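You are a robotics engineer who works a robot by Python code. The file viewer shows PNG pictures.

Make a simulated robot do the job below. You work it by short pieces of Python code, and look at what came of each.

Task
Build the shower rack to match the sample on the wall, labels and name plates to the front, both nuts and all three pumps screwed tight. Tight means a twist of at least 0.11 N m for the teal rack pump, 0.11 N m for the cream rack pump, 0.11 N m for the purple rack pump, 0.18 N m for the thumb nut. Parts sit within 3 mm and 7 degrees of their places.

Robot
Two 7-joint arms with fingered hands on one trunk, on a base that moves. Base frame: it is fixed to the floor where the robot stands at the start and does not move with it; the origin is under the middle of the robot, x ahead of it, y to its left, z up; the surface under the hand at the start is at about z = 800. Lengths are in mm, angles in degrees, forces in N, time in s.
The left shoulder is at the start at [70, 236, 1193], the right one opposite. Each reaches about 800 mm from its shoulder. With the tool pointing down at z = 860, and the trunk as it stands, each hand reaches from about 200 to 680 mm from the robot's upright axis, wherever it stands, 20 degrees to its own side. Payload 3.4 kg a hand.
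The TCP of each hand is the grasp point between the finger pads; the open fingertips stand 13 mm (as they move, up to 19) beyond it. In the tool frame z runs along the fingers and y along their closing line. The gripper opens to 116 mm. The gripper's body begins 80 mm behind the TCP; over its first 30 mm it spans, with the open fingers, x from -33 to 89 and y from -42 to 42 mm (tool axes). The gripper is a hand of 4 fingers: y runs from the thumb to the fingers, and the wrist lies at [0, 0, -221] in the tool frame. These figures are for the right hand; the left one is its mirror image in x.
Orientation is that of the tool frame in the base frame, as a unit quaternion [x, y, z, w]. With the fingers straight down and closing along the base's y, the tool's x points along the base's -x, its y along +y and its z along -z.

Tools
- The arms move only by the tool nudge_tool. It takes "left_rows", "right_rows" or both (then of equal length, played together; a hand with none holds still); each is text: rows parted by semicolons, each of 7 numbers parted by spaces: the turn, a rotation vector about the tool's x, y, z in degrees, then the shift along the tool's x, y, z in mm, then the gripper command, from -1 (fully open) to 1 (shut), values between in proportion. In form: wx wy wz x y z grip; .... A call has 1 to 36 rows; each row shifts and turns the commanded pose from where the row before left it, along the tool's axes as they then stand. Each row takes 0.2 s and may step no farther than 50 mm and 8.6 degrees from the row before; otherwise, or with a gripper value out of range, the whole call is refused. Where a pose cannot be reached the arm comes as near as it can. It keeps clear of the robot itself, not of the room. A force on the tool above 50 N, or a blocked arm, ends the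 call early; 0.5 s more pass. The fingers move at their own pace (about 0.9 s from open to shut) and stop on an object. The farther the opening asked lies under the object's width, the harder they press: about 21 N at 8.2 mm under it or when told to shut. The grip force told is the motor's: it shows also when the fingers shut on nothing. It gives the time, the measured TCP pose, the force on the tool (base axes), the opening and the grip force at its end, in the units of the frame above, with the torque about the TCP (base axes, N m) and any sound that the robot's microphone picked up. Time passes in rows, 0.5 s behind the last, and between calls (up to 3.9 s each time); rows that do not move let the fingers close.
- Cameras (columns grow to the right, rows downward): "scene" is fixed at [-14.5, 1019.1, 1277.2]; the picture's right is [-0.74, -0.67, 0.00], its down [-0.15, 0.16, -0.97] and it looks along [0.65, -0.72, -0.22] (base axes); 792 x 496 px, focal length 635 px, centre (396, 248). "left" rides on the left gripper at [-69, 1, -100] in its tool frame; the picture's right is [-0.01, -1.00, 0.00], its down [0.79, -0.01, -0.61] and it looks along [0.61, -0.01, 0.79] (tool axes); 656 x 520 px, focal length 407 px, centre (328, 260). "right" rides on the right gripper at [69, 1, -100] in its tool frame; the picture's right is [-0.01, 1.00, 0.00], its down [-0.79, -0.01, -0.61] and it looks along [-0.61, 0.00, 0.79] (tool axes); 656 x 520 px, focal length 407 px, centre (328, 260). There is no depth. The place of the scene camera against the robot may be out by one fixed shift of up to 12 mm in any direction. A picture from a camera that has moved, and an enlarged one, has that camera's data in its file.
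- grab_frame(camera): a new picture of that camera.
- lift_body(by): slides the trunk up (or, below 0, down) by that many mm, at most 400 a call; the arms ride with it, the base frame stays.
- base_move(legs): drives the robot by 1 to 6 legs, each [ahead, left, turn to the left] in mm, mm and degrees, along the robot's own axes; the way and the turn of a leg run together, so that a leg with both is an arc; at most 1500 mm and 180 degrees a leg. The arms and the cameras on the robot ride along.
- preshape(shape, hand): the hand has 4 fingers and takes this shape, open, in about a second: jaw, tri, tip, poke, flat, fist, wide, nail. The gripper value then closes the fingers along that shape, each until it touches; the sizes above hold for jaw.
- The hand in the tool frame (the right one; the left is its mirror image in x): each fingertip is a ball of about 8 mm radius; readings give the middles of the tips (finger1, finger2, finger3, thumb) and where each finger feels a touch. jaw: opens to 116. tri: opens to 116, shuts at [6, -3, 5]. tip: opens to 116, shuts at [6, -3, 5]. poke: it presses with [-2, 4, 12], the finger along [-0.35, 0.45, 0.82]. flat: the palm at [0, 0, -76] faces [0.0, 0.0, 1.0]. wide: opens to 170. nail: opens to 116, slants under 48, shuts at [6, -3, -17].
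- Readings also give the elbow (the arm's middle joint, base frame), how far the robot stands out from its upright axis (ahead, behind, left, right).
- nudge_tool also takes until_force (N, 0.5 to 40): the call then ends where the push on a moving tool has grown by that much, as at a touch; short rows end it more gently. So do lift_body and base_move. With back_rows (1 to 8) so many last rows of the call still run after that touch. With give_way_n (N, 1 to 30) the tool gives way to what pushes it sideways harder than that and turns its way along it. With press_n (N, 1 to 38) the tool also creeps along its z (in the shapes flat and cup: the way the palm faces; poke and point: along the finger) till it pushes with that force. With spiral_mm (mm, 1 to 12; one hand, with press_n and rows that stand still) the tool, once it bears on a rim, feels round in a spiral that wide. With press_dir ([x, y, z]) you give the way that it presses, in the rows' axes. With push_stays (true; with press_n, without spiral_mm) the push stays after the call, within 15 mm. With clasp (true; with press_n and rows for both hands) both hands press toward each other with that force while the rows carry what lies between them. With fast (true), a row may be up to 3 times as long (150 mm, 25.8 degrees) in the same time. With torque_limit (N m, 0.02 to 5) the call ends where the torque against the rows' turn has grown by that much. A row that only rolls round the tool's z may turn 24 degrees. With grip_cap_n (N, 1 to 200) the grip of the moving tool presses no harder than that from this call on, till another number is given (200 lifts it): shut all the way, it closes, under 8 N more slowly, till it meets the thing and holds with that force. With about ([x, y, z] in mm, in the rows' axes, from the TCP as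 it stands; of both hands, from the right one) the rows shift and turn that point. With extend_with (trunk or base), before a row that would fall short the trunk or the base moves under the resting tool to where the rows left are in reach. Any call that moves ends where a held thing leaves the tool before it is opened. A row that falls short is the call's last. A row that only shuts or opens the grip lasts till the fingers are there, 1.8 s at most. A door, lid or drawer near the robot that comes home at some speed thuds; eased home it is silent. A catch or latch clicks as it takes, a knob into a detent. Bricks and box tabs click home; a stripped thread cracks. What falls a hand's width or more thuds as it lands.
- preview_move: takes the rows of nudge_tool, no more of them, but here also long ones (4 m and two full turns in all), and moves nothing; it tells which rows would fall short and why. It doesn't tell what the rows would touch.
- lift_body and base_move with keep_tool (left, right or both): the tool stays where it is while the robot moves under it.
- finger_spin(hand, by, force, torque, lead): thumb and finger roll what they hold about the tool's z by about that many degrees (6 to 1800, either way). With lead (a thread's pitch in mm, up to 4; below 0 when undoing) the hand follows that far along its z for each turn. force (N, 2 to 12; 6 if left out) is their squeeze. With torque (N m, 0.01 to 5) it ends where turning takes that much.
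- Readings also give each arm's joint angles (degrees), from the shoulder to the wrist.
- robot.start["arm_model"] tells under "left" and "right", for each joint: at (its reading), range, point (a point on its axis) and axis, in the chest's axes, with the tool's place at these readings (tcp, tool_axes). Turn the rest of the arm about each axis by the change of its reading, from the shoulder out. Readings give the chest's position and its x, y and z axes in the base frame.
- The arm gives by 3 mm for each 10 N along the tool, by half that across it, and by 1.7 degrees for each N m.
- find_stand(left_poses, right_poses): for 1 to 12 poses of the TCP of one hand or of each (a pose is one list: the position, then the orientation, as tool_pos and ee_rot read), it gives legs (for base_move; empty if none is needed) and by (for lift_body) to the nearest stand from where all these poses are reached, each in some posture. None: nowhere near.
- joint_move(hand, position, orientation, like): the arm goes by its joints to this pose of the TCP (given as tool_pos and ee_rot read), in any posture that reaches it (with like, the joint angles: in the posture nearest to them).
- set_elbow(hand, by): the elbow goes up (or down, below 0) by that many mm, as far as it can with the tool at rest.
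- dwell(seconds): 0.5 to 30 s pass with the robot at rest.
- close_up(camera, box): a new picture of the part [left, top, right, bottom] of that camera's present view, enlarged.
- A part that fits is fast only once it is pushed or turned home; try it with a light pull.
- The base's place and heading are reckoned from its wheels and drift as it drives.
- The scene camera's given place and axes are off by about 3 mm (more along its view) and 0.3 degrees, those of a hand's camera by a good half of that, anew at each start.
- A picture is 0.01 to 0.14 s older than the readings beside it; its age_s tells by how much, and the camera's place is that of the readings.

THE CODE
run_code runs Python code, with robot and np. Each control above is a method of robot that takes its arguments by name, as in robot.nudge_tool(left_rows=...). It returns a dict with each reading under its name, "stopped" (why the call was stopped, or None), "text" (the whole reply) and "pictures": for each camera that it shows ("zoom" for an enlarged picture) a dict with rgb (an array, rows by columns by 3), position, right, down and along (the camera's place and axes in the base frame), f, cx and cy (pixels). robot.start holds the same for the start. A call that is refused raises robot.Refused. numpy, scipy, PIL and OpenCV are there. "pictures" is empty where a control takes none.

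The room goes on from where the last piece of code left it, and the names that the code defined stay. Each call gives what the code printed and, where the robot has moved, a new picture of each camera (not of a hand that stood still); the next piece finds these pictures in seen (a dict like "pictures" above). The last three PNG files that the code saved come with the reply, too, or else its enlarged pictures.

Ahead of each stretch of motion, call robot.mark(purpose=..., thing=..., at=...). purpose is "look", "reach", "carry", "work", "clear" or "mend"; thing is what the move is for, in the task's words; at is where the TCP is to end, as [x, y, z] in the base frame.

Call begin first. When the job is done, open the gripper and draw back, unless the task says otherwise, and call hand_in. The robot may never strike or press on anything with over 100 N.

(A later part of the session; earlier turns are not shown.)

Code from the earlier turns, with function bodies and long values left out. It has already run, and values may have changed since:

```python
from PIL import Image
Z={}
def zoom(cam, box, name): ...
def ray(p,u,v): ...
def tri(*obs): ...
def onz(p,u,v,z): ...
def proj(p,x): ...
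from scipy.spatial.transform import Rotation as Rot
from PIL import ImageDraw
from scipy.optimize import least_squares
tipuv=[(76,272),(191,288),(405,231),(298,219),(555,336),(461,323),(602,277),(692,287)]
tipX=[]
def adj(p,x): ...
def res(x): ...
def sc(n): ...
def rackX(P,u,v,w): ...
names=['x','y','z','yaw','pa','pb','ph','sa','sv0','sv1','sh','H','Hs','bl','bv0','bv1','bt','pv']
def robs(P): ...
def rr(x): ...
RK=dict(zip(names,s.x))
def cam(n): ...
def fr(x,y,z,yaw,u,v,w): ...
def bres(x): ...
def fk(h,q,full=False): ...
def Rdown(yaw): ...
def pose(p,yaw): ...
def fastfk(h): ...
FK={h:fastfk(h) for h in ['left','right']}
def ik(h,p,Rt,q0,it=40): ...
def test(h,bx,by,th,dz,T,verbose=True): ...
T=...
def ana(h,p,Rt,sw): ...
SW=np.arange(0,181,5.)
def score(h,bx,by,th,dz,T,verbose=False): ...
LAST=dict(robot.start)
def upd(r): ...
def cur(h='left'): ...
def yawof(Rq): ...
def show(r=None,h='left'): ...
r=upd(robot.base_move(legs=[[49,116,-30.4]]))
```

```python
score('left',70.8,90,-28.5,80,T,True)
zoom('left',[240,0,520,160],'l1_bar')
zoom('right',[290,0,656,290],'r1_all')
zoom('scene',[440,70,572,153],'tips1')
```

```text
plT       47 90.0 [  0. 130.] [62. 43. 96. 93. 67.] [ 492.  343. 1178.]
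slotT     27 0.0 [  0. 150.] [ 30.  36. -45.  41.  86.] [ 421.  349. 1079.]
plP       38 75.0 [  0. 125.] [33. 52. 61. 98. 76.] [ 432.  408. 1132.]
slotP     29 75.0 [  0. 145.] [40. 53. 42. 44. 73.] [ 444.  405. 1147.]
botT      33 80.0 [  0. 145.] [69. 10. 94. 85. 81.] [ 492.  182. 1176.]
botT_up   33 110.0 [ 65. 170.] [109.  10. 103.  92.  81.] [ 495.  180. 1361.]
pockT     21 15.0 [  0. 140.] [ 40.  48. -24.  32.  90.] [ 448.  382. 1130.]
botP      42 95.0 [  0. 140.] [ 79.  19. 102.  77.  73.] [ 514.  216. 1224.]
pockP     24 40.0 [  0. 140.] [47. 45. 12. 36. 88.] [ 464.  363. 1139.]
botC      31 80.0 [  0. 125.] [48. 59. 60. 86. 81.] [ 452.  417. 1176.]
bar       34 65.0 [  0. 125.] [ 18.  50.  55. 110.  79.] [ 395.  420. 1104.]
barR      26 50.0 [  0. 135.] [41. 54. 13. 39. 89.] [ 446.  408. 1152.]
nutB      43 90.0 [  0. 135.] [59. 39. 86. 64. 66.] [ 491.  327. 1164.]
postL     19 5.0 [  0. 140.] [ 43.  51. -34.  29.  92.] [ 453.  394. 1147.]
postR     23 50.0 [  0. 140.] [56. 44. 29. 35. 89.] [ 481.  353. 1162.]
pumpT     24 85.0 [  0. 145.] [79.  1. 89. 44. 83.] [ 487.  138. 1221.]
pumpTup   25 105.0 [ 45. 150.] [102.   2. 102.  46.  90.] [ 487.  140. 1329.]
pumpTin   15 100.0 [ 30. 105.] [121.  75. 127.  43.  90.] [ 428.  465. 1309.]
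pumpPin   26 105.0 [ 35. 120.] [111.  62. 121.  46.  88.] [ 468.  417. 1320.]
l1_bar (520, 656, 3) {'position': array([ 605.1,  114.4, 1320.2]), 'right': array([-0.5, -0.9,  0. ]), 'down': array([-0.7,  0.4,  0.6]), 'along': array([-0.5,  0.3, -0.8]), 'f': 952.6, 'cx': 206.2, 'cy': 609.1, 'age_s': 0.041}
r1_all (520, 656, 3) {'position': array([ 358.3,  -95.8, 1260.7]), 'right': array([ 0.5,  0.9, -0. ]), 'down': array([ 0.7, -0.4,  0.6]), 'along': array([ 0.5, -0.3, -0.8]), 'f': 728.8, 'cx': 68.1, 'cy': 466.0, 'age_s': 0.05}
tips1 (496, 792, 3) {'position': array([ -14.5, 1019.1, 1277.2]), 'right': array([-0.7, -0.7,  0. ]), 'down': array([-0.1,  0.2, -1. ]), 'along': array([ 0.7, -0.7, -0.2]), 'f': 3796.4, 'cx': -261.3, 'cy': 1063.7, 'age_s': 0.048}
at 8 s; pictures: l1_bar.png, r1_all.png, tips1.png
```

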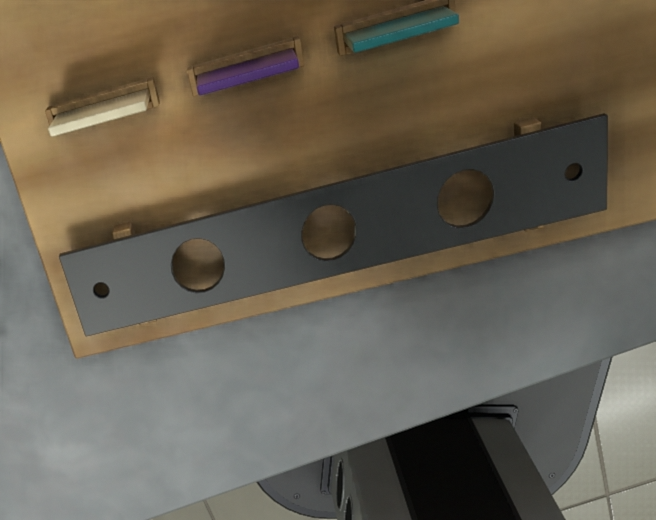

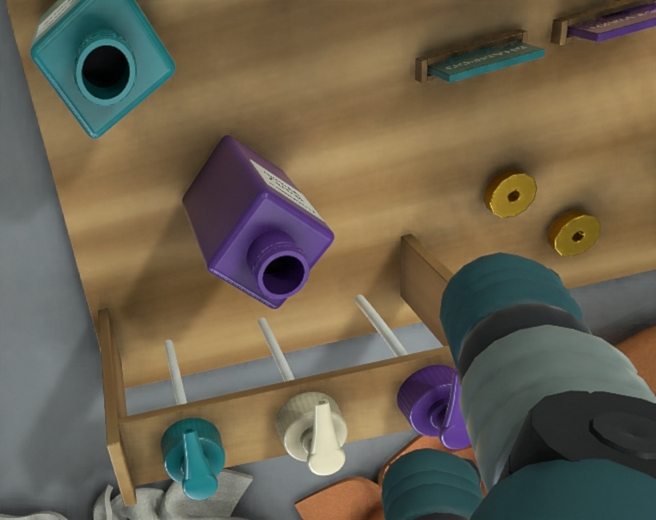

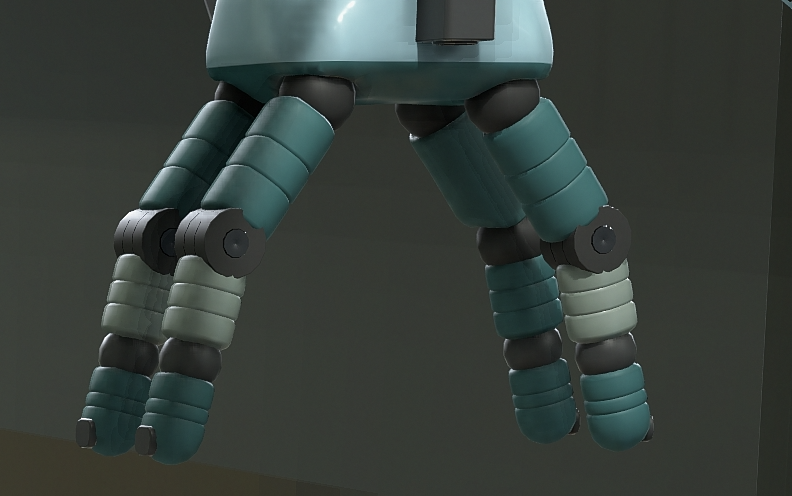

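```python
def kind(p):
    if abs(p['position'][1]-1019.1)<0.01: return 'scene'
    return p.get('cam')
for n in ['r_teal','r_pumps','r_bar','r_purple','r_plates']: Z[n]['cam']='right';Z[n]['pre']=True
Z['r1_all']['cam']='right';Z['l1_bar']['cam']='left'
_zoom=zoom
def zoom(cam,box,name):
    r=robot.close_up(camera=cam, box=[int(round(b)) for b in box]);p=r['pictures']['zoom'];p['cam']=cam;Z[name]=p
    Image.fromarray(p['rgb']).save(name+'.png');return p
def camfix(p,c):
    A=np.stack([p['right'],p['down'],p['along']],1);u,_,vt=np.linalg.svd(A);A=u@vt
    A2=A@Rot.from_rotvec(np.radians(c[3:6])).as_matrix()
    return dict(position=np.array(p['position'])+A@c[:3],right=A2[:,0],down=A2[:,1],along=A2[:,2],f=p['f'],cx=p['cx'],cy=p['cy'])
def driftM(d):
    Rm=Rot.from_euler('z',d[2],degrees=True).as_matrix();c=np.array([550,100,0.])
    return Rm,c-Rm@c+np.array([d[0],d[1],0])
OBS=[] # (pic, landmark, u, v, sigma px)
def ob(l,*a,s=1.2):
    for n,u,v in a: OBS.append((n,l,u,v,s))
ob('neckT',('t_bott',514,84),('r_teal',162,273),('r1_all',106,71))
ob('neckP',('t_bott',195,49),('r_pumps',322,123),('r_purple',282,440),('r1_all',284,275))
ob('nutA',('t_plates',431,144),('r_plates',151,347),('r1_all',513,196))
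ob('nutB',('t_plates',260,136),('r_plates',225,454),('r1_all',578,236))
ob('bh0',('t_plates',446,430),('r_bar',613,226),('l1_bar',101,290))
ob('bh4',('t_bott',322,459),('r_bar',136,100),('l1_bar',573.5,171.5))
ob('bh1',('t_plates',591,382),('r_bar',518,199),('l1_bar',198,265))
ob('bh2',('tray',403,351),('r_bar',387,165),('l1_bar',328.5,232))
ob('bh3',('tray',469,329),('r_bar',248,128),('l1_bar',465.5,197.5))
ob('plT_R',('t_plates',733,125),('r_plates',105,124),('l1_bar',458,20),('r1_all',447,79),s=1.5)
ob('plT_L',('t_plates',622,156),('r_plates',268,157),('l1_bar',355,48),('r1_all',544,53),s=1.5)
ob('plP_R',('t_plates',563,175),('r_plates',349,178),('l1_bar',298,63),s=1.5)
ob('plP_L',('t_plates',446,207),('r_plates',505,210),('l1_bar',198,91),s=1.5)
ob('plC_R',('t_plates',383,229),('l1_bar',146,105),s=1.5)
ob('plC_L',('t_plates',258,263),('l1_bar',49,132),s=1.5)
ob('nozC',('t_pump',401,94),('r_pumps',295,333),('r1_all',323,403))
ob('nozT',('t_pump',527,70),('r_pumps',81,298),('r1_all',189,433))
ob('nozP',('t_pump',271,119),('r_pumps',498,366))
ob('tubeP',('tray',325,231),('r_pumps',473,141),('r_purple',505,468),('r1_all',360,299),s=2)
ob('tubeC',('t_pump',308,489),('r1_all',262,321),s=2)
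ob('tubeT',('r_purple',88,389),('r1_all',169,343),s=2)
ob('barc0',('t_plates',346,416),('r_bar',612,274),('l1_bar',60,254))
ob('barc1',('t_plates',459,479),('l1_bar',86,335))
ob('barc2',('r_bar',115,35),('l1_bar',607,210),('t_bott',402,470))
ob('barc3',('r_bar',88,141),('l1_bar',607,114),('t_bott',303,432))
KN=[('tips',X,uv,True,3) for X,uv in zip(tipX,tipuv)]
def tipsW(h='left'):
    p,Rq=cur(h);return [p+Rq.apply(t) for t in LAST[h+'_fingertips']]
q=sc('tips1');print([proj(q,X) for X in tipsW()])
for X,uv in zip(tipsW(),[(112,424),(176,431),(616,418),(545,411)]): KN.append(('tips1',X,uv,False,3))
CAL={'scene':np.zeros(6),'left':np.zeros(6),'right':np.zeros(6),'drift':np.zeros(3)};LM={}
def cc(n,C=None):
    C=C or CAL;p=Z[n] if isinstance(n,str) else n;q=camfix(p,C[kind(p)])
    if p.get('pre'):
        Rm,t=driftM(C['drift']);q['position']=Rm@q['position']+t
        for k in ['right','down','along']:q[k]=Rm@q[k]
    return q
def bundle(verbose=True):
    global LM
    ls=sorted({o[1] for o in OBS})
    for l in ls:
        if l not in LM: LM[l]=tri(*[(cc(o[0]),o[2],o[3]) for o in OBS if o[1]==l])[0]
    pics=sorted({o[0] for o in OBS}|{k[0] for k in KN})
    poses=sorted({tuple(Z[n]['position']) for n in pics if kind(Z[n])!='scene'})
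    def un(x):
        C={'scene':x[:6],'left':x[6:12],'right':x[12:18],'drift':x[18:21]}
        return C,dict(zip(poses,x[21:21+6*len(poses)].reshape(-1,6))),dict(zip(ls,x[21+6*len(poses):].reshape(-1,3)))
    def f(x):
        C,PE,L=un(x);Q={}
        for n in pics:
            Q[n]=cc(n,C)
            if kind(Z[n])!='scene': Q[n]=camfix(Q[n],PE[tuple(Z[n]['position'])])
        r=[(proj(Q[n],L[l])-(u,v))/s for n,l,u,v,s in OBS]
        Rm,t=driftM(C['drift'])
        r+=[(proj(Q[n],Rm@X+t if pre else X)-uv)/s for n,X,uv,pre,s in KN]
        r+=[C['scene']/[10,10,10,.5,.5,.5],C['left']/[1.5,1.5,2,.2,.2,.2],C['right']/[1.5,1.5,2,.2,.2,.2],C['drift']/[8,8,1]]
        r+=[e/[.4,.4,.4,.07,.07,.07] for e in PE.values()]
        return np.concatenate(r)
    x0=np.concatenate([CAL['scene'],CAL['left'],CAL['right'],CAL['drift'],np.zeros(6*len(poses))]+[LM[l] for l in ls])
    s=least_squares(f,x0,loss='soft_l1',f_scale=1.5);C,PE,L=un(s.x);CAL.update(C);LM.update(L)
    if verbose:
        print({k:np.round(v,2).tolist() for k,v in CAL.items()})
        rs=s.fun[:2*len(OBS)].reshape(-1,2);print('rms',rs.std(),[(o[0],o[1],np.round(r,1)) for o,r in zip(OBS,rs) if abs(r).max()>2])
        print('kn',s.fun[2*len(OBS):2*len(OBS)+2*len(KN)])
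bundle()
for l in sorted(LM): print(l,LM[l])
```

```text
[array([117.1, 425.8]), array([179.6, 430.7]), array([622.3, 418.6]), array([547.4, 410.2])]
{'scene': [6.82, 2.47, -9.54, -0.05, -0.23, 0.24], 'left': [0.38, 0.91, -2.12, -0.13, 0.11, -0.03], 'right': [0.2, 0.04, 1.72, 0.03, -0.07, 0.03], 'drift': [-1.13, 0.21, 0.14]}
rms 0.5006413361293809 [('r_plates', 'plT_R', array([ 0. , -3.2]))]
kn [-0.1  0.8  0.7 -0.2  0.5 -0.1 -1.  -0.7  0.   0.4 -1.7  0.2 -0.3  0.4  0.6 -0.1  0.3  0.3 -0.3 -0.4  0.8 -0.1 -0.4 -0.6]
barc0 [504.6 251.1 826.3]
barc1 [462.3 261.5 826.3]
barc2 [396.2  -1.7 826.6]
barc3 [438.6 -12.1 825.9]
bh0 [479.8 241.2 826.7]
bh1 [466.9 190.8 826.5]
bh2 [450.6 125.1 826.6]
bh3 [434.   58.9 826.4]
bh4 [421.4   8.5 826.8]
neckP [520.7 -74.9 942.3]
neckT [ 408.2 -107.8  942.9]
nozC [566.8 -82.4 981.5]
nozP [581.2 -24.2 981.6]
nozT [ 551.9 -140.6  981.6]
nutA [601.6  67.  821.5]
nutB [645.9  97.3 821.3]
plC_L [556.9 219.9 844.2]
plC_R [545.7 175.3 843.3]
plP_L [539.8 151.9 844.1]
plP_R [529.1 107.3 843.6]
plT_L [522.8  84.  844. ]
plT_R [511.6  39.6 843.8]
tubeC [598.4 -89.8 834.9]
tubeP [613.2 -32.1 833.9]
tubeT [ 582.8 -147.8  836.1]
at 8 s; pictures: none, as the robot has not moved
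```

```python
from scipy.interpolate import PchipInterpolator, CubicSpline
GRIP={'left':-1.0,'right':-1.0}
def gv(w): return float(np.clip(1-w/58.0,-1,1))
def plan(wps,h='left',vmax=42,wmax=7.5,amax=16,blend=40,nmin=1):
    """wps: list of (pos, yaw or Rotation, grip value or None). Straight legs with rounded corners, eased."""
    p0,R0=cur(h);P=[p0];RR=[R0];G=[GRIP[h]]
    for w in wps:
        P.append(np.array(w[0],float));RR.append(RR[-1] if w[1] is None else (w[1] if isinstance(w[1],Rot) else Rdown(w[1])));G.append(G[-1] if len(w)<3 or w[2] is None else w[2])
    RV=[np.zeros(3)]
    for a,b in zip(RR[:-1],RR[1:]): RV.append((b*a.inv()).as_rotvec())
    L=[max(np.linalg.norm(P[i+1]-P[i]),np.degrees(np.linalg.norm(RV[i+1]))*vmax/wmax,1e-3) for i in range(len(wps))]
    Sx=np.r_[0,np.cumsum(L)]
    def lin(s):
        i=min(max(np.searchsorted(Sx,s)-1,0),len(L)-1);t=(s-Sx[i])/L[i]
        return P[i]+(P[i+1]-P[i])*t,Rot.from_rotvec(RV[i+1]*t)*RR[i],G[i]+(G[i+1]-G[i])*t
    def at(s):
        p,Rq,g=lin(s)
        for i in range(1,len(L)):
            b=min(blend,L[i-1]*0.5,L[i]*0.5)
            if abs(s-Sx[i])<b:
                t=(s-Sx[i]+b)/(2*b);A=lin(Sx[i]-b)[0];B=lin(Sx[i]+b)[0];p=(1-t)**2*A+2*t*(1-t)*P[i]+t*t*B
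        return p,Rq,g
    tot=Sx[-1];n=nmin
    while True:
        k=np.arange(n);v=np.minimum(vmax,np.minimum((k+1)*amax,(n-k)*amax*0.75))
        if v.sum()>=tot:break
        n+=1
    ss=np.cumsum(v)*tot/v.sum()
    return [at(min(s,tot)) for s in ss]
def rows_of(path,h='left'):
    p,Rq=cur(h);out=[]
    for p2,R2,g in path:
        w=np.degrees((Rq.inv()*R2).as_rotvec());d=Rq.inv().apply(p2-p)
        out.append(' '.join(f'{x:.3f}' for x in [*w,*d,np.clip(g,-1,1)]));p,Rq=p2,R2
    return out
def run(path,h='left',check=True,quiet=False,**kw):
    rows=rows_of(path,h)
    if len(rows)>36: raise Exception(f'{len(rows)} rows')
    if check:
        t=robot.preview_move(**{h+'_rows':'; '.join(rows)})['text']
        if 'every row is in reach' not in t: print(t);raise Exception('not in reach')
    r=upd(robot.nudge_tool(**{h+'_rows':'; '.join(rows)},**kw));GRIP[h]=path[-1][2]
    if not quiet: show(r,h)
    return r
def go(wps,h='left',vmax=42,wmax=7.5,amax=16,blend=40,nmin=1,**kw): return run(plan(wps,h,vmax,wmax,amax,blend,nmin),h,**kw)
def chestT():
    A=np.array(LAST['chest axes']).T;u,_,vt=np.linalg.svd(A);return u@vt,np.array(LAST['chest position'])
robot.mark(purpose='clear',thing='right hand, out of the way over the tray',at=[290,-305,1160])
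go([([290,-305,1160],None)],'right')
Rb,c=chestT();tgt=np.array([517.2,61.8,1075])
for s3 in [-95,95]:
  for s5 in [-90,90]:
    print(ik('left',Rb.T@(tgt-c),Rb.T@Rdown(76).as_matrix(),[90,40,s3,97,s5,80,90]))
```

```text
t=10.7 stop=None pos=[ 289.2 -304.1 1160.7] yaw=-28.60 tilt=(-0.14,-0.08) F=[0.8, 0.1, 0.0] M=[0.01, 0.05, 0.02] w=115.8 gf=0.0
  q [95.6, 66.8, -74.6, 122.7, 103.2, -105.9, -31.9] tips [[19.1, 66.1, 5.1], [-19.2, 66.7, 4.8], [-18.8, -66.4, 5.7], [19.3, -66.2, 4.8]] chest [73.8, 92.3, 1273.5]
  >> right joints allow a turn about the tool's z of: [200.0, -140.0] | stops so far: 1
(array([ 99.6,  55.6, -96.3, 119.5, -84.5,  88.7,  78.1]), np.float64(3.074277920629802e-13), np.float64(24.52102808209628), array([243.1, 444.4,  27.6]))
(array([ 36.1, -23. ,   8. , 121.7, 107. , 115. , -32. ]), np.float64(185.964810127004), np.float64(0.0), array([ 239.8,  132. , -186.9]))
(array([157.4, -23. , 147. , 127.5,  55.8,  51.1, -22.2]), np.float64(135.53493466387982), np.float64(0.0), array([187.7, 142.3, 229.4]))
(array([157.3, -23. , 147. , 127.4,  55.9,  51.2, 337.7]), np.float64(135.00610337739502), np.float64(0.0), array([188.1, 142.3, 229.2]))
at 11 s; pictures: scene, right
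```

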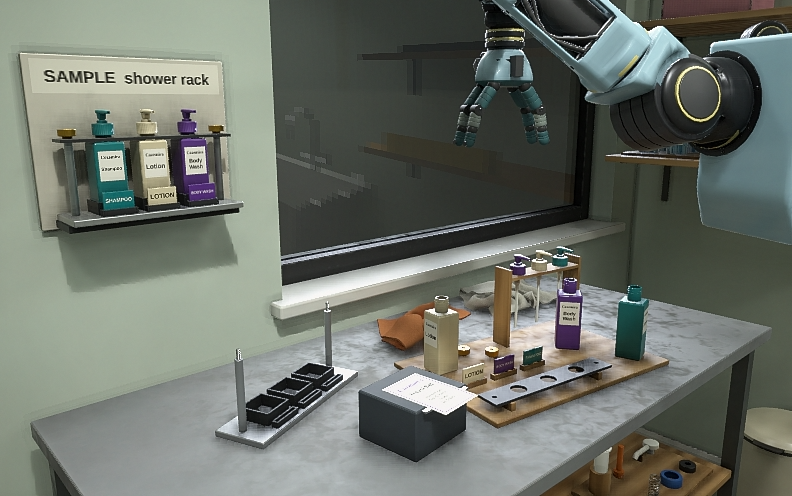

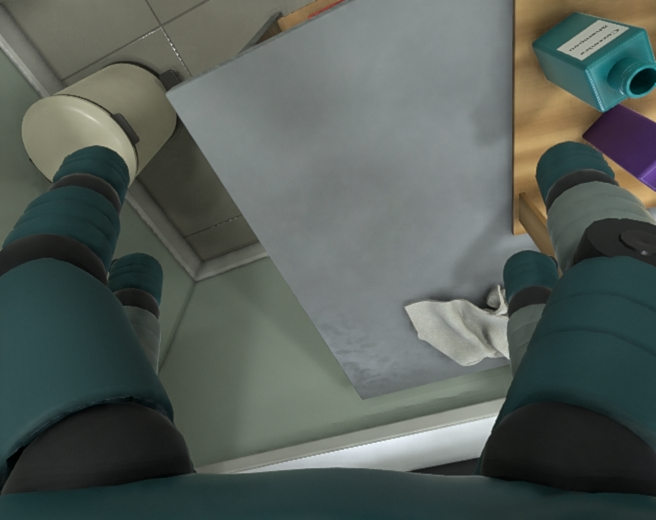

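```python
q0=np.array(LAST['left_joint angles']);q1=np.array([99.6,55.6,-96.3,119.5,-84.5,88.7,78.1]);zs=[]
for t in np.linspace(0,1,9):
    x,Rm,ps,_=FK['left'](q0+(q1-q0)*t);zs.append((Rb@x+c)[2]);print(Rb@x+c,np.round(Rb@Rm[:,2],2).tolist(),Rb@ps[3]+c)
if min(zs)>1040:
    robot.mark(purpose='reach',thing='teal name plate',at=tgt.tolist())
    r=upd(robot.joint_move(hand='left',position=tgt.tolist(),orientation=Rdown(76).as_quat().tolist(),like=q1.tolist()));show(r)
```

```text
[ 540.2  146.5 1223.3] [0.0, -0.0, -1.0] [ 399.3  417.1 1444.7]
[ 563.9  199.5 1215.6] [0.01, -0.09, -1.0] [ 379.   461.6 1414. ]
[ 572.2  227.8 1191.2] [-0.01, -0.18, -0.98] [ 370.7  490.9 1371.4]
[ 571.6  225.7 1158.7] [-0.06, -0.27, -0.96] [ 376.5  502.5 1325.6]
[ 564.5  197.4 1128.5] [-0.12, -0.32, -0.94] [ 395.6  496.4 1285.9]
[ 551.5  154.2 1106.3] [-0.17, -0.32, -0.93] [ 423.9  475.  1260.2]
[ 534.7  110.  1092. ] [-0.18, -0.26, -0.95] [ 455.3  442.7 1253.7]
[ 520.1   76.7 1082.1] [-0.13, -0.15, -0.98] [ 482.8  404.7 1267.9]
[ 517.3   61.8 1075.4] [0.0, -0.0, -1.0] [ 499.9  366.2 1300.7]
t=14.7 stop=None pos=[ 517.    61.4 1075.7] yaw=75.94 tilt=(-0.14,0.18) F=[0.2, 1.1, 0.6] M=[-0.01, -0.04, -0.01] w=116.1 gf=0.2
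  q [100.4, 55.7, -96.3, 120.1, -83.8, 89.1, 78.6] tips [[-18.8, 65.8, 5.6], [19.6, 65.9, 4.9], [18.9, -65.9, 5.0], [-19.9, -66.2, 4.6]] chest [74.6, 90.6, 1271.0]
  >> stops so far: 1
at 15 s; pictures: scene, left
```

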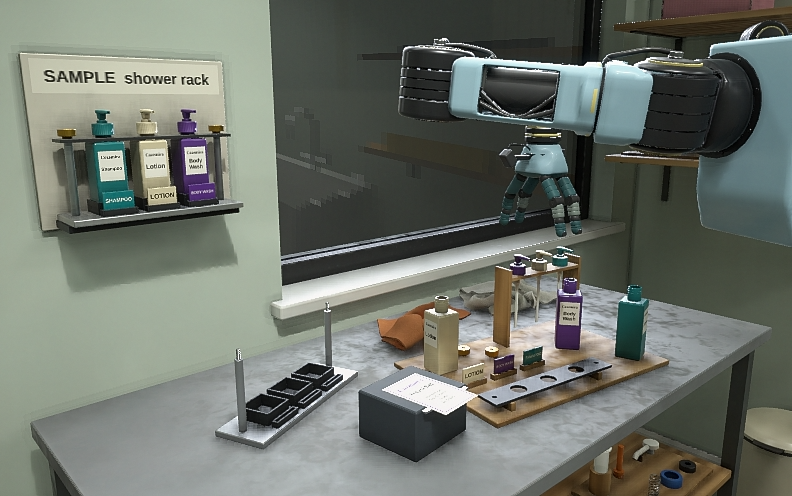

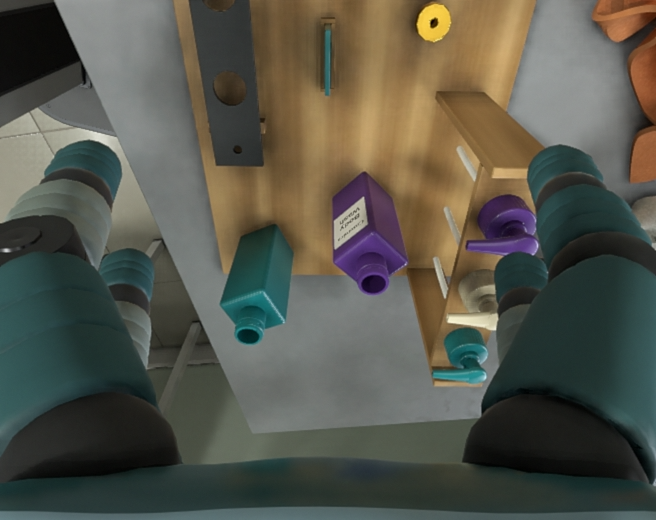

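```python
def overlay(n,pts,color='red',r=3,name=None,lines=()):
    p=Z[n];q=cc(n);im=Image.fromarray(p['rgb']).copy();d=ImageDraw.Draw(im)
    for X in pts:
        u,v=proj(q,X)-0.5;d.line([u-r,v,u+r,v],fill=color);d.line([u,v-r,u,v+r],fill=color)
    for ln in lines:
        d.line([tuple(proj(q,X)-0.5) for X in ln[0]],fill=ln[1])
    im.save((name or n)+'.png')
zoom('left',[200,0,460,170],'l2_a');overlay('l2_a',LM.values())
zoom('left',[220,200,520,400],'l2_b');overlay('l2_b',LM.values())
for n in ['l2_a','l2_b']:
    print(n,{l:np.round(proj(cc(n),X)).tolist() for l,X in LM.items() if 0<proj(cc(n),X)[0]<656 and 0<proj(cc(n),X)[1]<520})
```

```text
l2_a {'barc2': [43.0, 416.0], 'barc3': [163.0, 416.0], 'bh3': [78.0, 221.0], 'bh4': [98.0, 375.0], 'nutA': [592.0, 54.0], 'plT_L': [326.0, 72.0], 'plT_R': [323.0, 239.0], 'tubeP': [655.0, 369.0]}
l2_b {'neckP': [338.0, 219.0], 'neckT': [64.0, 334.0], 'nozC': [500.0, 292.0], 'nozP': [542.0, 134.0], 'nozT': [466.0, 414.0], 'tubeC': [496.0, 55.0], 'tubeT': [471.0, 165.0]}
at 15 s; pictures: l2_a.png, l2_b.png
```

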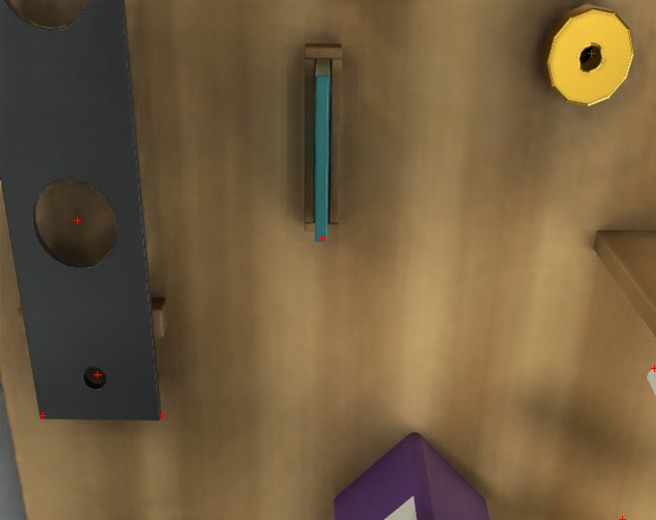

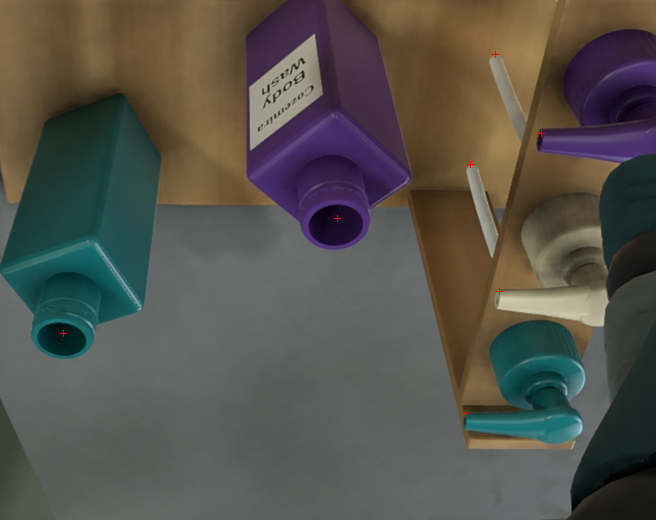

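```python
ob('bh3',('l2_a',76,223.5));ob('bh4',('l2_a',95,378));ob('barc2',('l2_a',41,419));ob('barc3',('l2_a',162,419));ob('nutA',('l2_a',590.5,57))
ob('plT_L',('l2_a',323,75));ob('plT_R',('l2_a',321.5,241))
ob('neckP',('l2_b',336,224));ob('neckT',('l2_b',63,338));ob('nozC',('l2_b',499,299));ob('nozP',('l2_b',541,141));ob('nozT',('l2_b',466,422))
bundle()
for l in ['plT_L','plT_R','plP_L','plP_R','plC_L','plC_R','neckT','neckP','nutA']: print(l,LM[l])
pT=(LM['plT_L']+LM['plT_R'])/2;d=LM['plT_L']-LM['plT_R'];ya=np.degrees(np.arctan2(d[1],d[0]));print(pT,ya)
robot.mark(purpose='reach',thing='teal name plate',at=[pT[0],pT[1],844])
go([([pT[0],pT[1],872],76,gv(22))])
zoom('left',[200,80,460,330],'l3');overlay('l3',LM.values())
zoom('scene',[470,290,602,373],'s3')
```

```text
{'scene': [6.25, 3.7, -6.75, 0.05, -0.17, 0.25], 'left': [1.06, -0.05, -1.02, -0.13, 0.07, -0.01], 'right': [0.53, 0.25, 1.54, 0.02, -0.07, 0.04], 'drift': [-0.79, -0.02, 0.13]}
rms 0.5133350721775194 [('r_plates', 'plT_R', array([ 0.4, -3.2]))]
kn [-0.2  0.6  0.8 -0.4  0.6 -0.2 -1.1 -0.7  0.1  0.6 -1.7  0.5 -0.4  0.8  0.7  0.2 -0.1  0.3 -0.6 -0.5  0.7 -0.1 -0.5 -0.5]
plT_L [522.8  83.9 845.1]
plT_R [511.7  39.7 844.8]
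plP_L [539.9 151.5 845.1]
plP_R [529.1 107.1 844.6]
plC_L [557.  219.3 845.1]
plC_R [545.8 174.8 844.2]
neckT [ 408.4 -107.5  943.5]
neckP [520.6 -74.7 943.4]
nutA [601.3  66.9 822.8]
[517.3  61.8 844.9] 75.8656319098727
t=16.8 stop=None pos=[517.   61.5 870.7] yaw=76.03 tilt=(-0.09,-0.07) F=[-0.2, -0.2, 0.2] M=[-0.02, 0.03, -0.02] w=21.4 gf=0.0
  q [78.1, 48.9, -109.2, 109.3, -108.1, 66.4, 80.2] tips [[-19.0, 17.5, 4.1], [18.0, 17.3, 3.9], [19.1, -17.3, 4.2], [-19.2, -16.3, 4.6]] chest [73.9, 91.2, 1271.8]
  >> left joints allow a turn about the tool's z of: [250.0, -90.0] | stops so far: 1
at 17 s; pictures: scene, left, l3.png, s3.png
```

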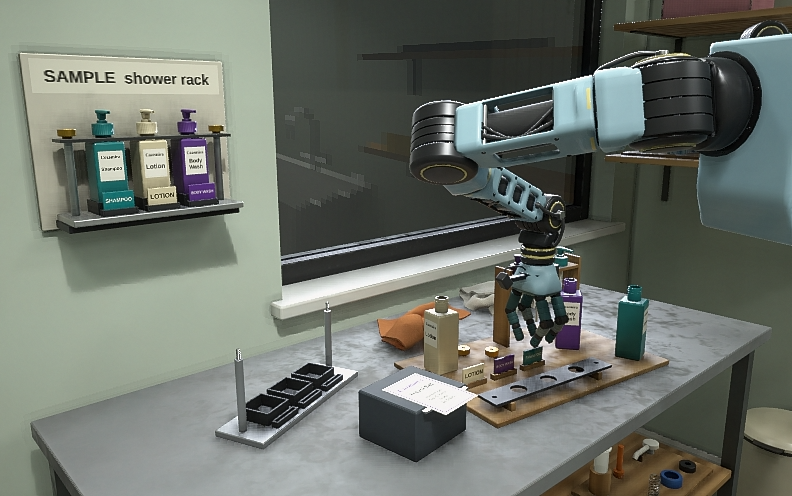

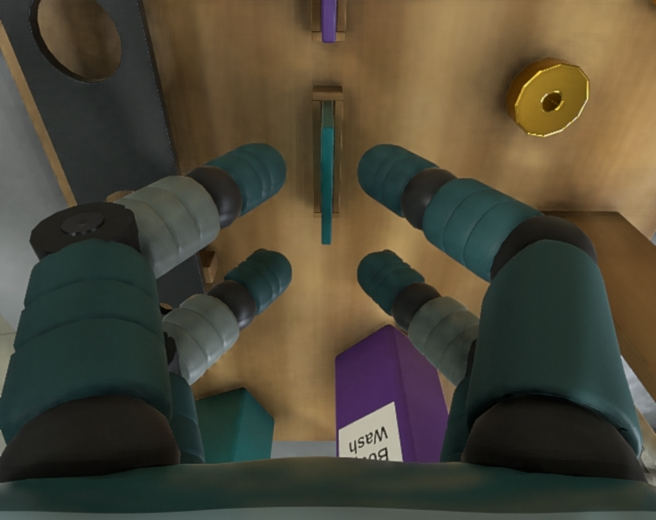

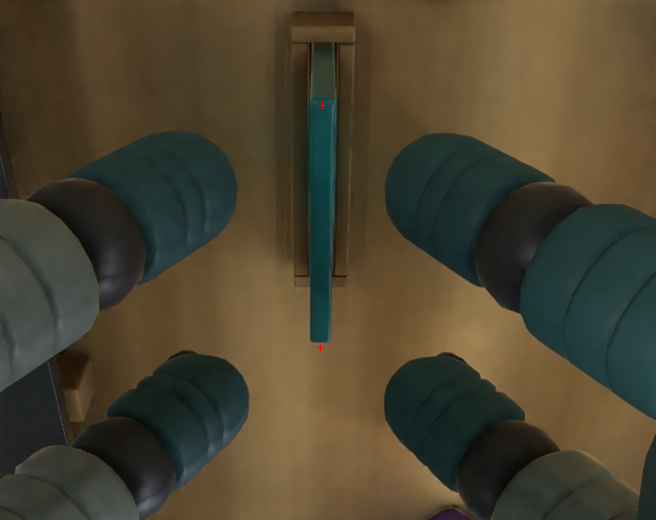

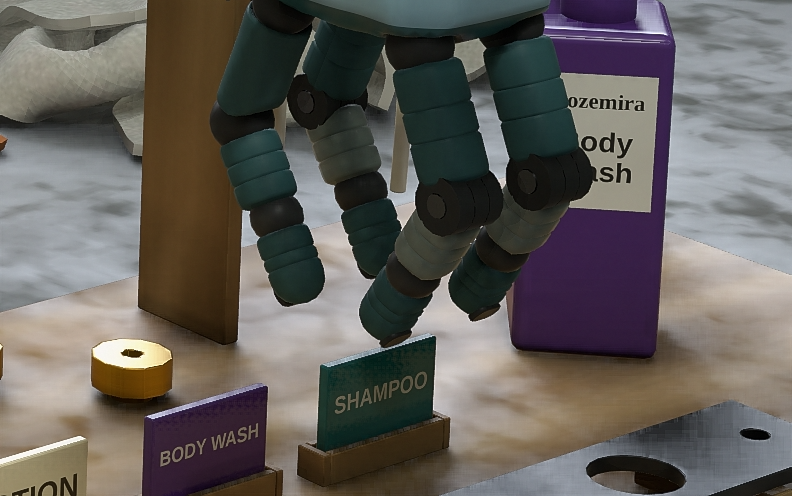

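```python
Z['l3f']=dict(seen['left']);Z['l3f']['cam']='left'
ob('plT_L',('l3',323,98.5));ob('plT_R',('l3',320,342));ob('nutA',('l3f',551.5,101.5),s=0.7);ob('plP_R',('l3f',329,42),s=0.7)
ob('plT_L',('s3',322,365));ob('plT_R',('s3',433,335));ob('nutA',('s3',133,353))
OBS[:]=[o for o in OBS if not (o[0]=='r_plates' and o[1]=='plT_R')]
bundle()
for l in ['plT_L','plT_R','plP_L','plP_R','plC_L','plC_R','neckT','neckP','nutA']: print(l,LM[l])
print([np.round(proj(cc('l3'),X)) for X in tipsW()]);print([np.round(proj(cc('s3'),X)) for X in tipsW()])
overlay('l3',tipsW(),color='yellow');overlay('s3',tipsW(),color='yellow')
```

```text
{'scene': [6.14, 3.77, -8.12, 0.04, -0.18, 0.25], 'left': [1.14, 0.53, -0.99, -0.07, 0.06, -0.04], 'right': [0.22, 0.3, 1.5, 0.03, -0.05, 0.03], 'drift': [-1.02, 0.1, 0.12]}
rms 0.44918941940603885 []
kn [-0.1  0.6  0.8 -0.4  0.5 -0.3 -1.1 -0.8  0.   0.5 -1.8  0.4 -0.4  0.7  0.6  0.1  0.1  0.3 -0.5 -0.4  0.7 -0.  -0.6 -0.4]
plT_L [522.9  84.1 844.6]
plT_R [511.5  39.7 844. ]
plP_L [539.8 151.7 844.8]
plP_R [529.  107.4 844.2]
plC_L [556.9 219.5 844.7]
plC_R [545.7 175.1 843.9]
neckT [ 408.3 -107.8  943.2]
neckP [520.6 -74.8 943.1]
nutA [601.3  66.9 822.4]
[array([191., 189.]), array([212., 402.]), array([426., 407.]), array([441., 187.])]
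[array([380., 310.]), array([468., 284.]), array([386., 251.]), array([298., 278.])]
at 17 s; pictures: l3.png, s3.png
```

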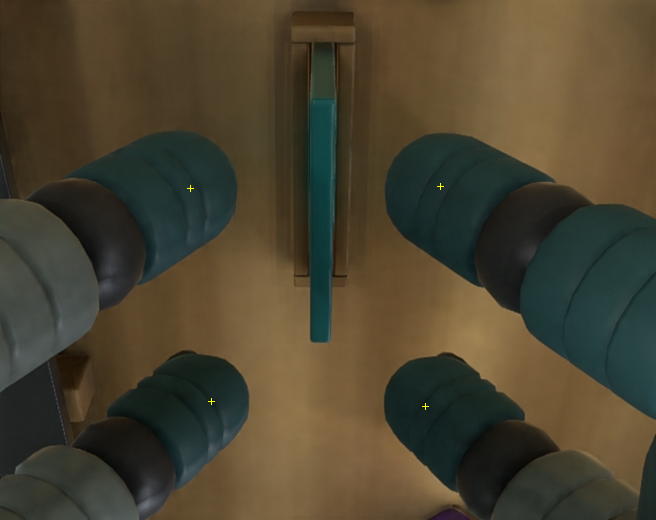

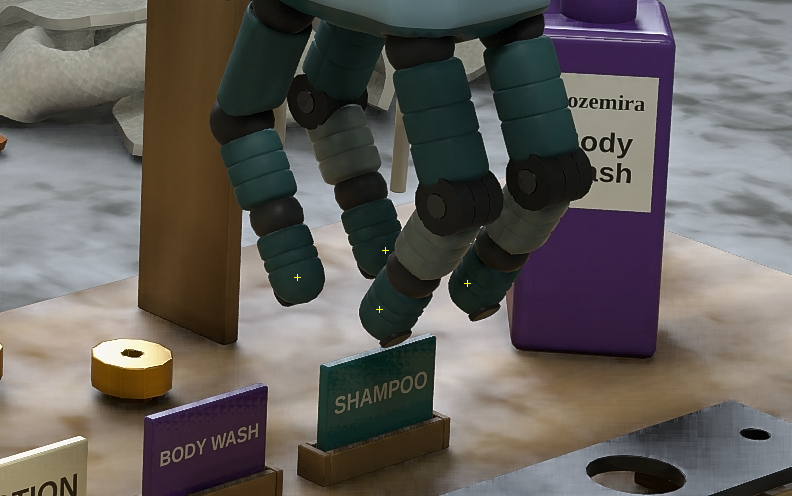

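```python
def grip(g,h='left',n=1,**kw):
    r=upd(robot.nudge_tool(**{h+'_rows':'; '.join([f'0 0 0 0 0 0 {g:.3f}']*n)},**kw));GRIP[h]=g;show(r,h);return r
pT=(LM['plT_L']+LM['plT_R'])/2
path=plan([([pT[0],pT[1],843.8],75.7,gv(16))]);path.append((path[-1][0],path[-1][1],1.0))
r=run(path,grip_cap_n=12);print(r['text'])
zoom('left',[200,80,460,330],'l4')
zoom('scene',[470,290,602,373],'s4')
```

```text
t=18.9 stop=None pos=[516.6  61.8 843.2] yaw=76.03 tilt=(-0.09,-0.07) F=[0.2, 0.7, 0.8] M=[0.02, 0.01, 0.01] w=1.6 gf=11.9
  q [75.0, 47.0, -110.1, 105.5, -110.2, 63.5, 79.8] tips [[-19.4, 7.0, 4.8], [19.0, 6.7, 4.0], [18.9, -6.9, 4.1], [-19.0, -7.9, 3.7]] chest [73.9, 91.2, 1271.8]
  >> left_touch: [[-19.3, 1.4, 3.2], [18.6, 2.6, 3.5], [19.2, -2.2, 3.8], [-19.3, -1.4, 4.2]] | left joints allow a turn about the tool's z of: [250.0, -100.0] | stops so far: 1
t: 18.9
left_tool_pos: [516.6, 61.8, 843.2]
left_ee_rot: [-0.616, 0.788, 0.0, -0.001]
left_force: [0.2, 0.7, 0.8]
left_moment: [0.02, 0.01, 0.01]
left_grip_width: 1.6
left_finger_force: 11.9
left_shape: jaw
left_fingertips: [[-19.4, 7.0, 4.8], [19.0, 6.7, 4.0], [18.9, -6.9, 4.1], [-19.0, -7.9, 3.7]]
left_touch: [[-19.3, 1.4, 3.2], [18.6, 2.6, 3.5], [19.2, -2.2, 3.8], [-19.3, -1.4, 4.2]]
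left_joint angles: [75.0, 47.0, -110.1, 105.5, -110.2, 63.5, 79.8]
left_elbow: [504.2, 332.7, 1210.6]
right_tool_pos: [289.2, -304.2, 1160.6]
right_ee_rot: [0.247, 0.969, 0.0, -0.001]
right_force: [1.2, -1.4, -0.2]
right_moment: [-0.04, -0.03, -0.01]
right_grip_width: 115.8
right_finger_force: 0.0
right_shape: jaw
right_fingertips: [[19.1, 66.1, 5.1], [-19.2, 66.7, 4.8], [-18.8, -66.4, 5.7], [19.3, -66.2, 4.8]]
right_joint angles: [95.9, 66.8, -74.8, 122.8, 103.4, -105.9, -31.9]
right_elbow: [21.2, -421.7, 1293.3]
left joints allow a turn about the tool's z of: [250.0, -100.0]
trunk travel left (down, up): [-780.0, 160.0]
robot x, y, heading: [70.8, 90.0, -28.5]
stands out: [461.0, 263.0, 489.0, 545.0]
chest position: [73.9, 91.2, 1271.8]
chest axes: [[0.878, -0.4787, -0.0024], [0.4787, 0.878, 0.0003], [0.002, -0.0014, 1.0]]
stops so far: 1
at 19 s; pictures: scene, left, l4.png, s4.png
```

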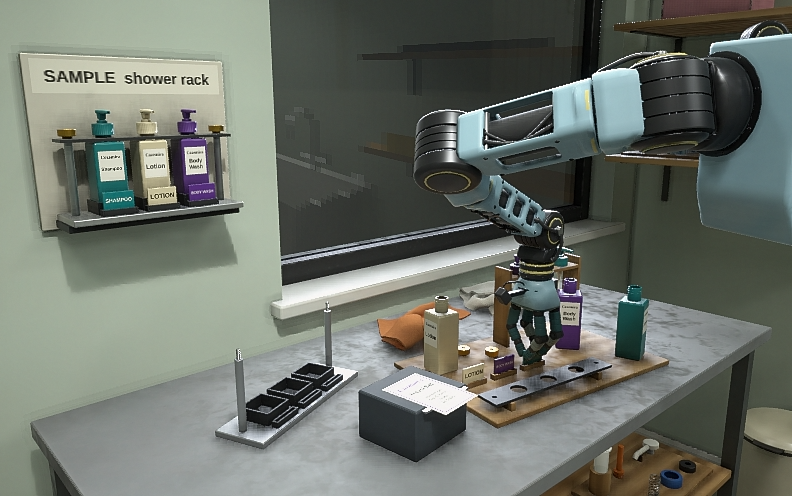

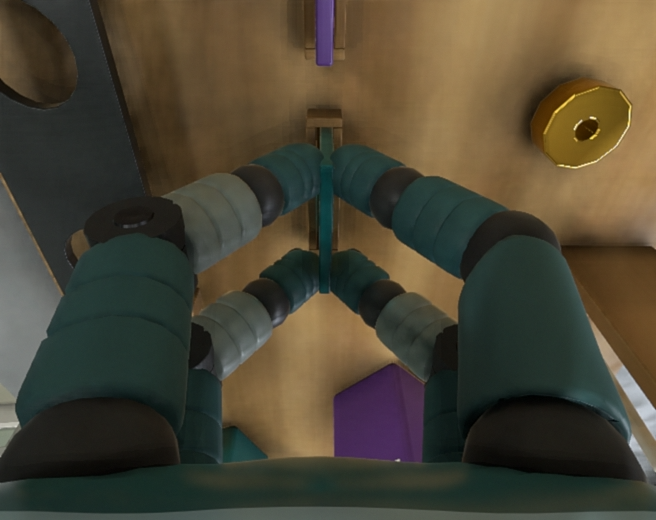

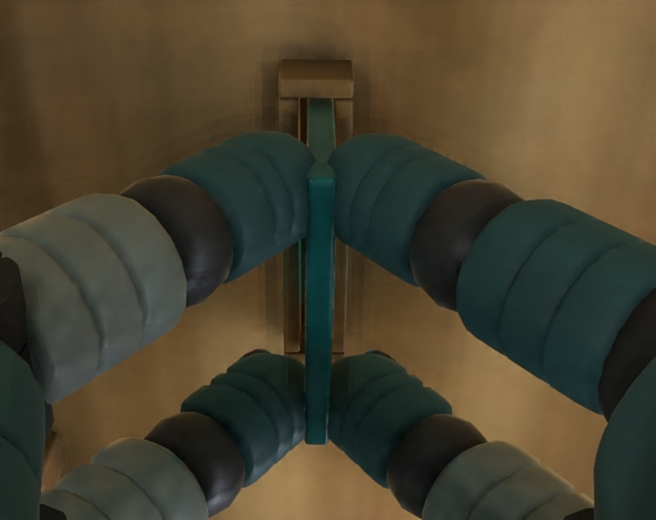

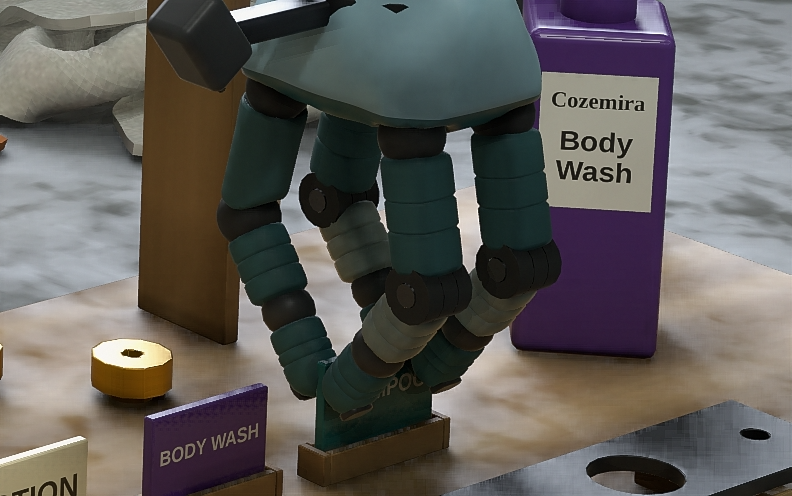

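```python
def rr(x):
    P=dict(zip(names,x));r=[]
    for n,l,uv in robs(P): r+=list(proj(cc(n),rackX(P,*l))-uv)
    return r
s=least_squares(rr,[RK[k] for k in names]);RK=dict(zip(names,s.x));print({k:round(float(v),1) for k,v in RK.items()})
def RX(u,v,w): return rackX(RK,u,v,w)
sv=(RK['sv0']+RK['sv1'])/2
sl=RX(-68,sv,0);print(sl)
p,_=cur()
robot.mark(purpose='carry',thing='teal name plate',at=[sl[0],sl[1],844])
go([([p[0],p[1],870],None),([p[0],p[1],995],80),([sl[0],sl[1],995],RK['yaw']+90),([sl[0],sl[1],872],None)],blend=60)
zoom('left',[200,40,460,300],'l5')
zoom('scene',[215,360,347,443],'s5')
```

```text
{'x': 748.3, 'y': 430.6, 'z': 808.6, 'yaw': 16.5, 'pa': 26.0, 'pb': 27.1, 'ph': 20.5, 'sa': 26.2, 'sv0': -33.3, 'sv1': -44.4, 'sh': 10.3, 'H': 111.6, 'Hs': 127.8, 'bl': 137.6, 'bv0': 37.4, 'bv1': -50.1, 'bt': 8.4, 'pv': -0.2}
[691.7 484.7 808.6]
t=24.2 stop=None pos=[695.9 484.2 874.1] yaw=105.94 tilt=(0.37,-0.28) F=[-0.5, 0.3, -0.2] M=[-0.02, 0.0, 0.0] w=1.6 gf=12.1
  q [71.4, 81.4, -106.4, 60.1, -73.2, 58.3, 18.9] tips [[-19.4, 7.0, 4.8], [19.0, 6.7, 4.0], [18.9, -6.9, 4.1], [-19.0, -7.9, 3.7]] chest [75.5, 92.8, 1276.5]
  >> left_touch: [[-18.3, 1.7, 3.5], [19.1, 2.0, 4.0], [17.7, -2.0, 4.3], [-18.0, -3.4, 3.3]] | left joints allow a turn about the tool's z of: [190.0, -150.0] | stops so far: 1
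at 24 s; pictures: scene, left, l5.png, s5.png
```

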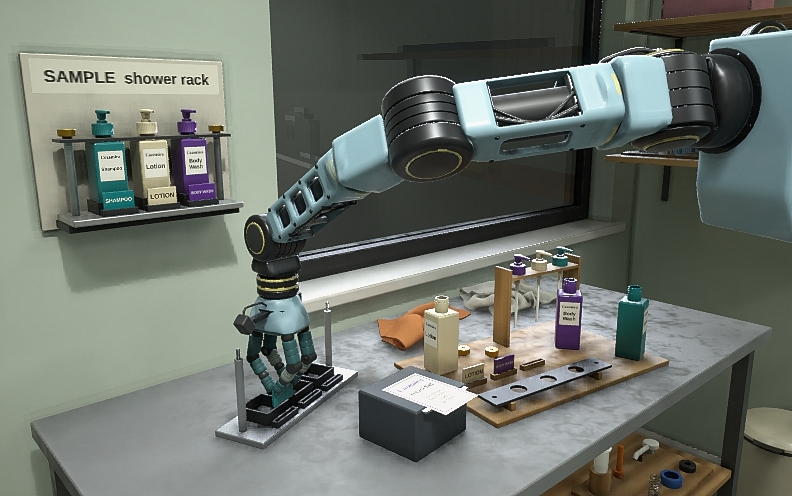

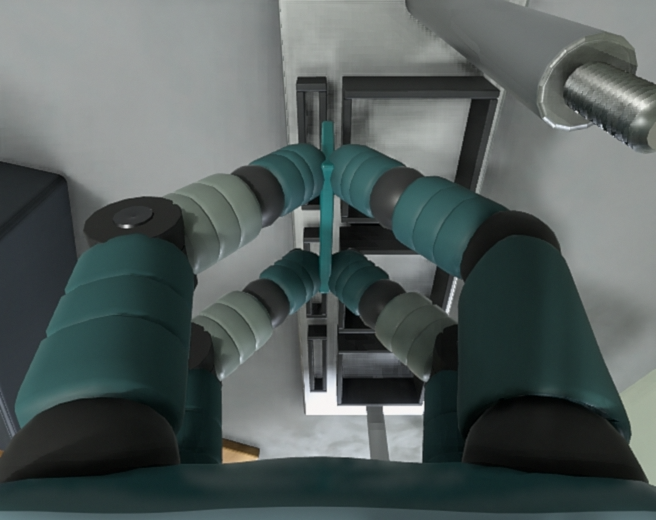

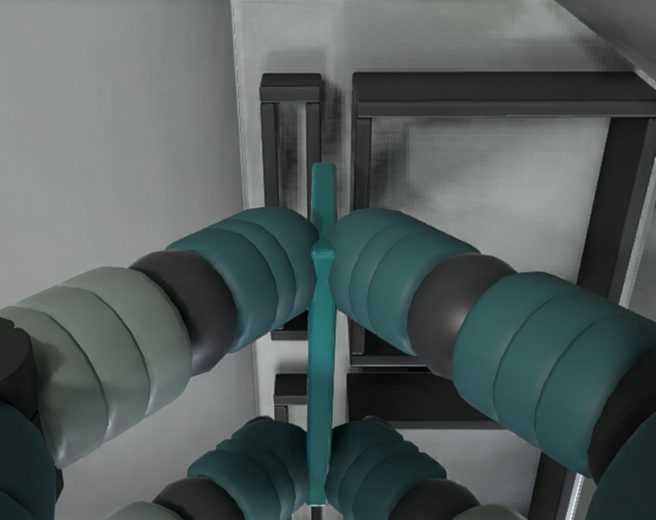

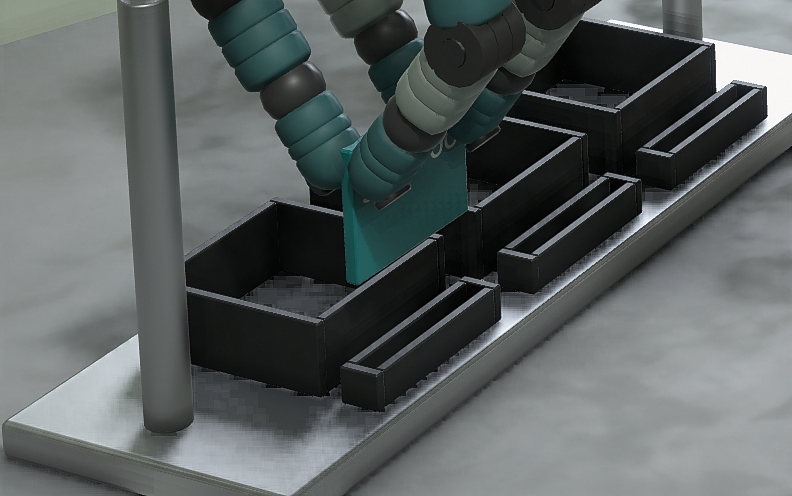

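```python
def mk(yaw,tx,ty):
    return Rot.from_rotvec(np.radians([ty,-tx,0]))*Rdown(yaw)
cp,cR=np.array([517.2,61.8,1075]),Rdown(76)
for mp,mR,tp,tR in [([517.,61.4,1075.7],mk(75.94,-.14,.18),[517.3,61.8,872],Rdown(76)),([517.,61.5,870.7],mk(76.03,-.09,-.07),[pT[0],pT[1],843.8],Rdown(75.7)),([516.6,61.8,843.2],mk(76.03,-.09,-.07),[sl[0],sl[1],872],Rdown(RK['yaw']+90))]:
    cp=cp+(cR*mR.inv()).apply(np.array(tp)-mp);cR=cR*mR.inv()*tR;print(cp,yawof(cR),np.degrees(cR.as_matrix()[:2,2]).round(2).tolist())
print(robot.preview_move(left_rows='0 0 0 0 0 0 1')['text'])
print([cp+cR.apply(t) for t in LAST['left_fingertips']]);print(tipsW())
def box_lines(F,u0,u1,v0,v1,w,col): return ([F(u0,v0,w),F(u1,v0,w),F(u1,v1,w),F(u0,v1,w),F(u0,v0,w)],col)
def racklines():
    L=[]
    for c_ in [-68,0,68]:
        L.append(box_lines(RX,c_-RK['pa'],c_+RK['pa'],RK['pv']-RK['pb'],RK['pv']+RK['pb'],RK['ph'],'red'))
        L.append(box_lines(RX,c_-RK['sa'],c_+RK['sa'],RK['sv0'],RK['sv1'],RK['sh'],'yellow'))
    return L
zoom('left',[260,50,400,160],'l5a');overlay('l5a',[],lines=racklines(),name='o1')
zoom('left',[280,300,440,430],'l5b');overlay('l5b',[],lines=racklines(),name='o2')
```

```text
[518.   61.6 871.3] 76.06022039134473 [0.14, -0.18]
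[518.3  61.9 844.4] 75.7303353473221 [0.23, -0.11]
[695.5 483.9 873.9] 106.22499518334405 [0.32, -0.04]
every row is in reach
left fingertips at the last pose, as now bent (base frame): [[684.0, 500.0, 870.0], [694.0, 464.0, 870.0], [708.0, 468.0, 870.0], [698.0, 504.0, 870.0]]
[array([683.4, 500.6, 869. ]), array([694.4, 463.8, 869.9]), array([707.4, 467.7, 869.9]), array([697.8, 504.4, 870.2])]
[array([683.9, 500.9, 869.1]), array([694.7, 464.1, 870.2]), array([707.8, 467.9, 870.2]), array([698.3, 504.6, 870.3])]
at 24 s; pictures: scene, o1.png, l5b.png, o2.png
```

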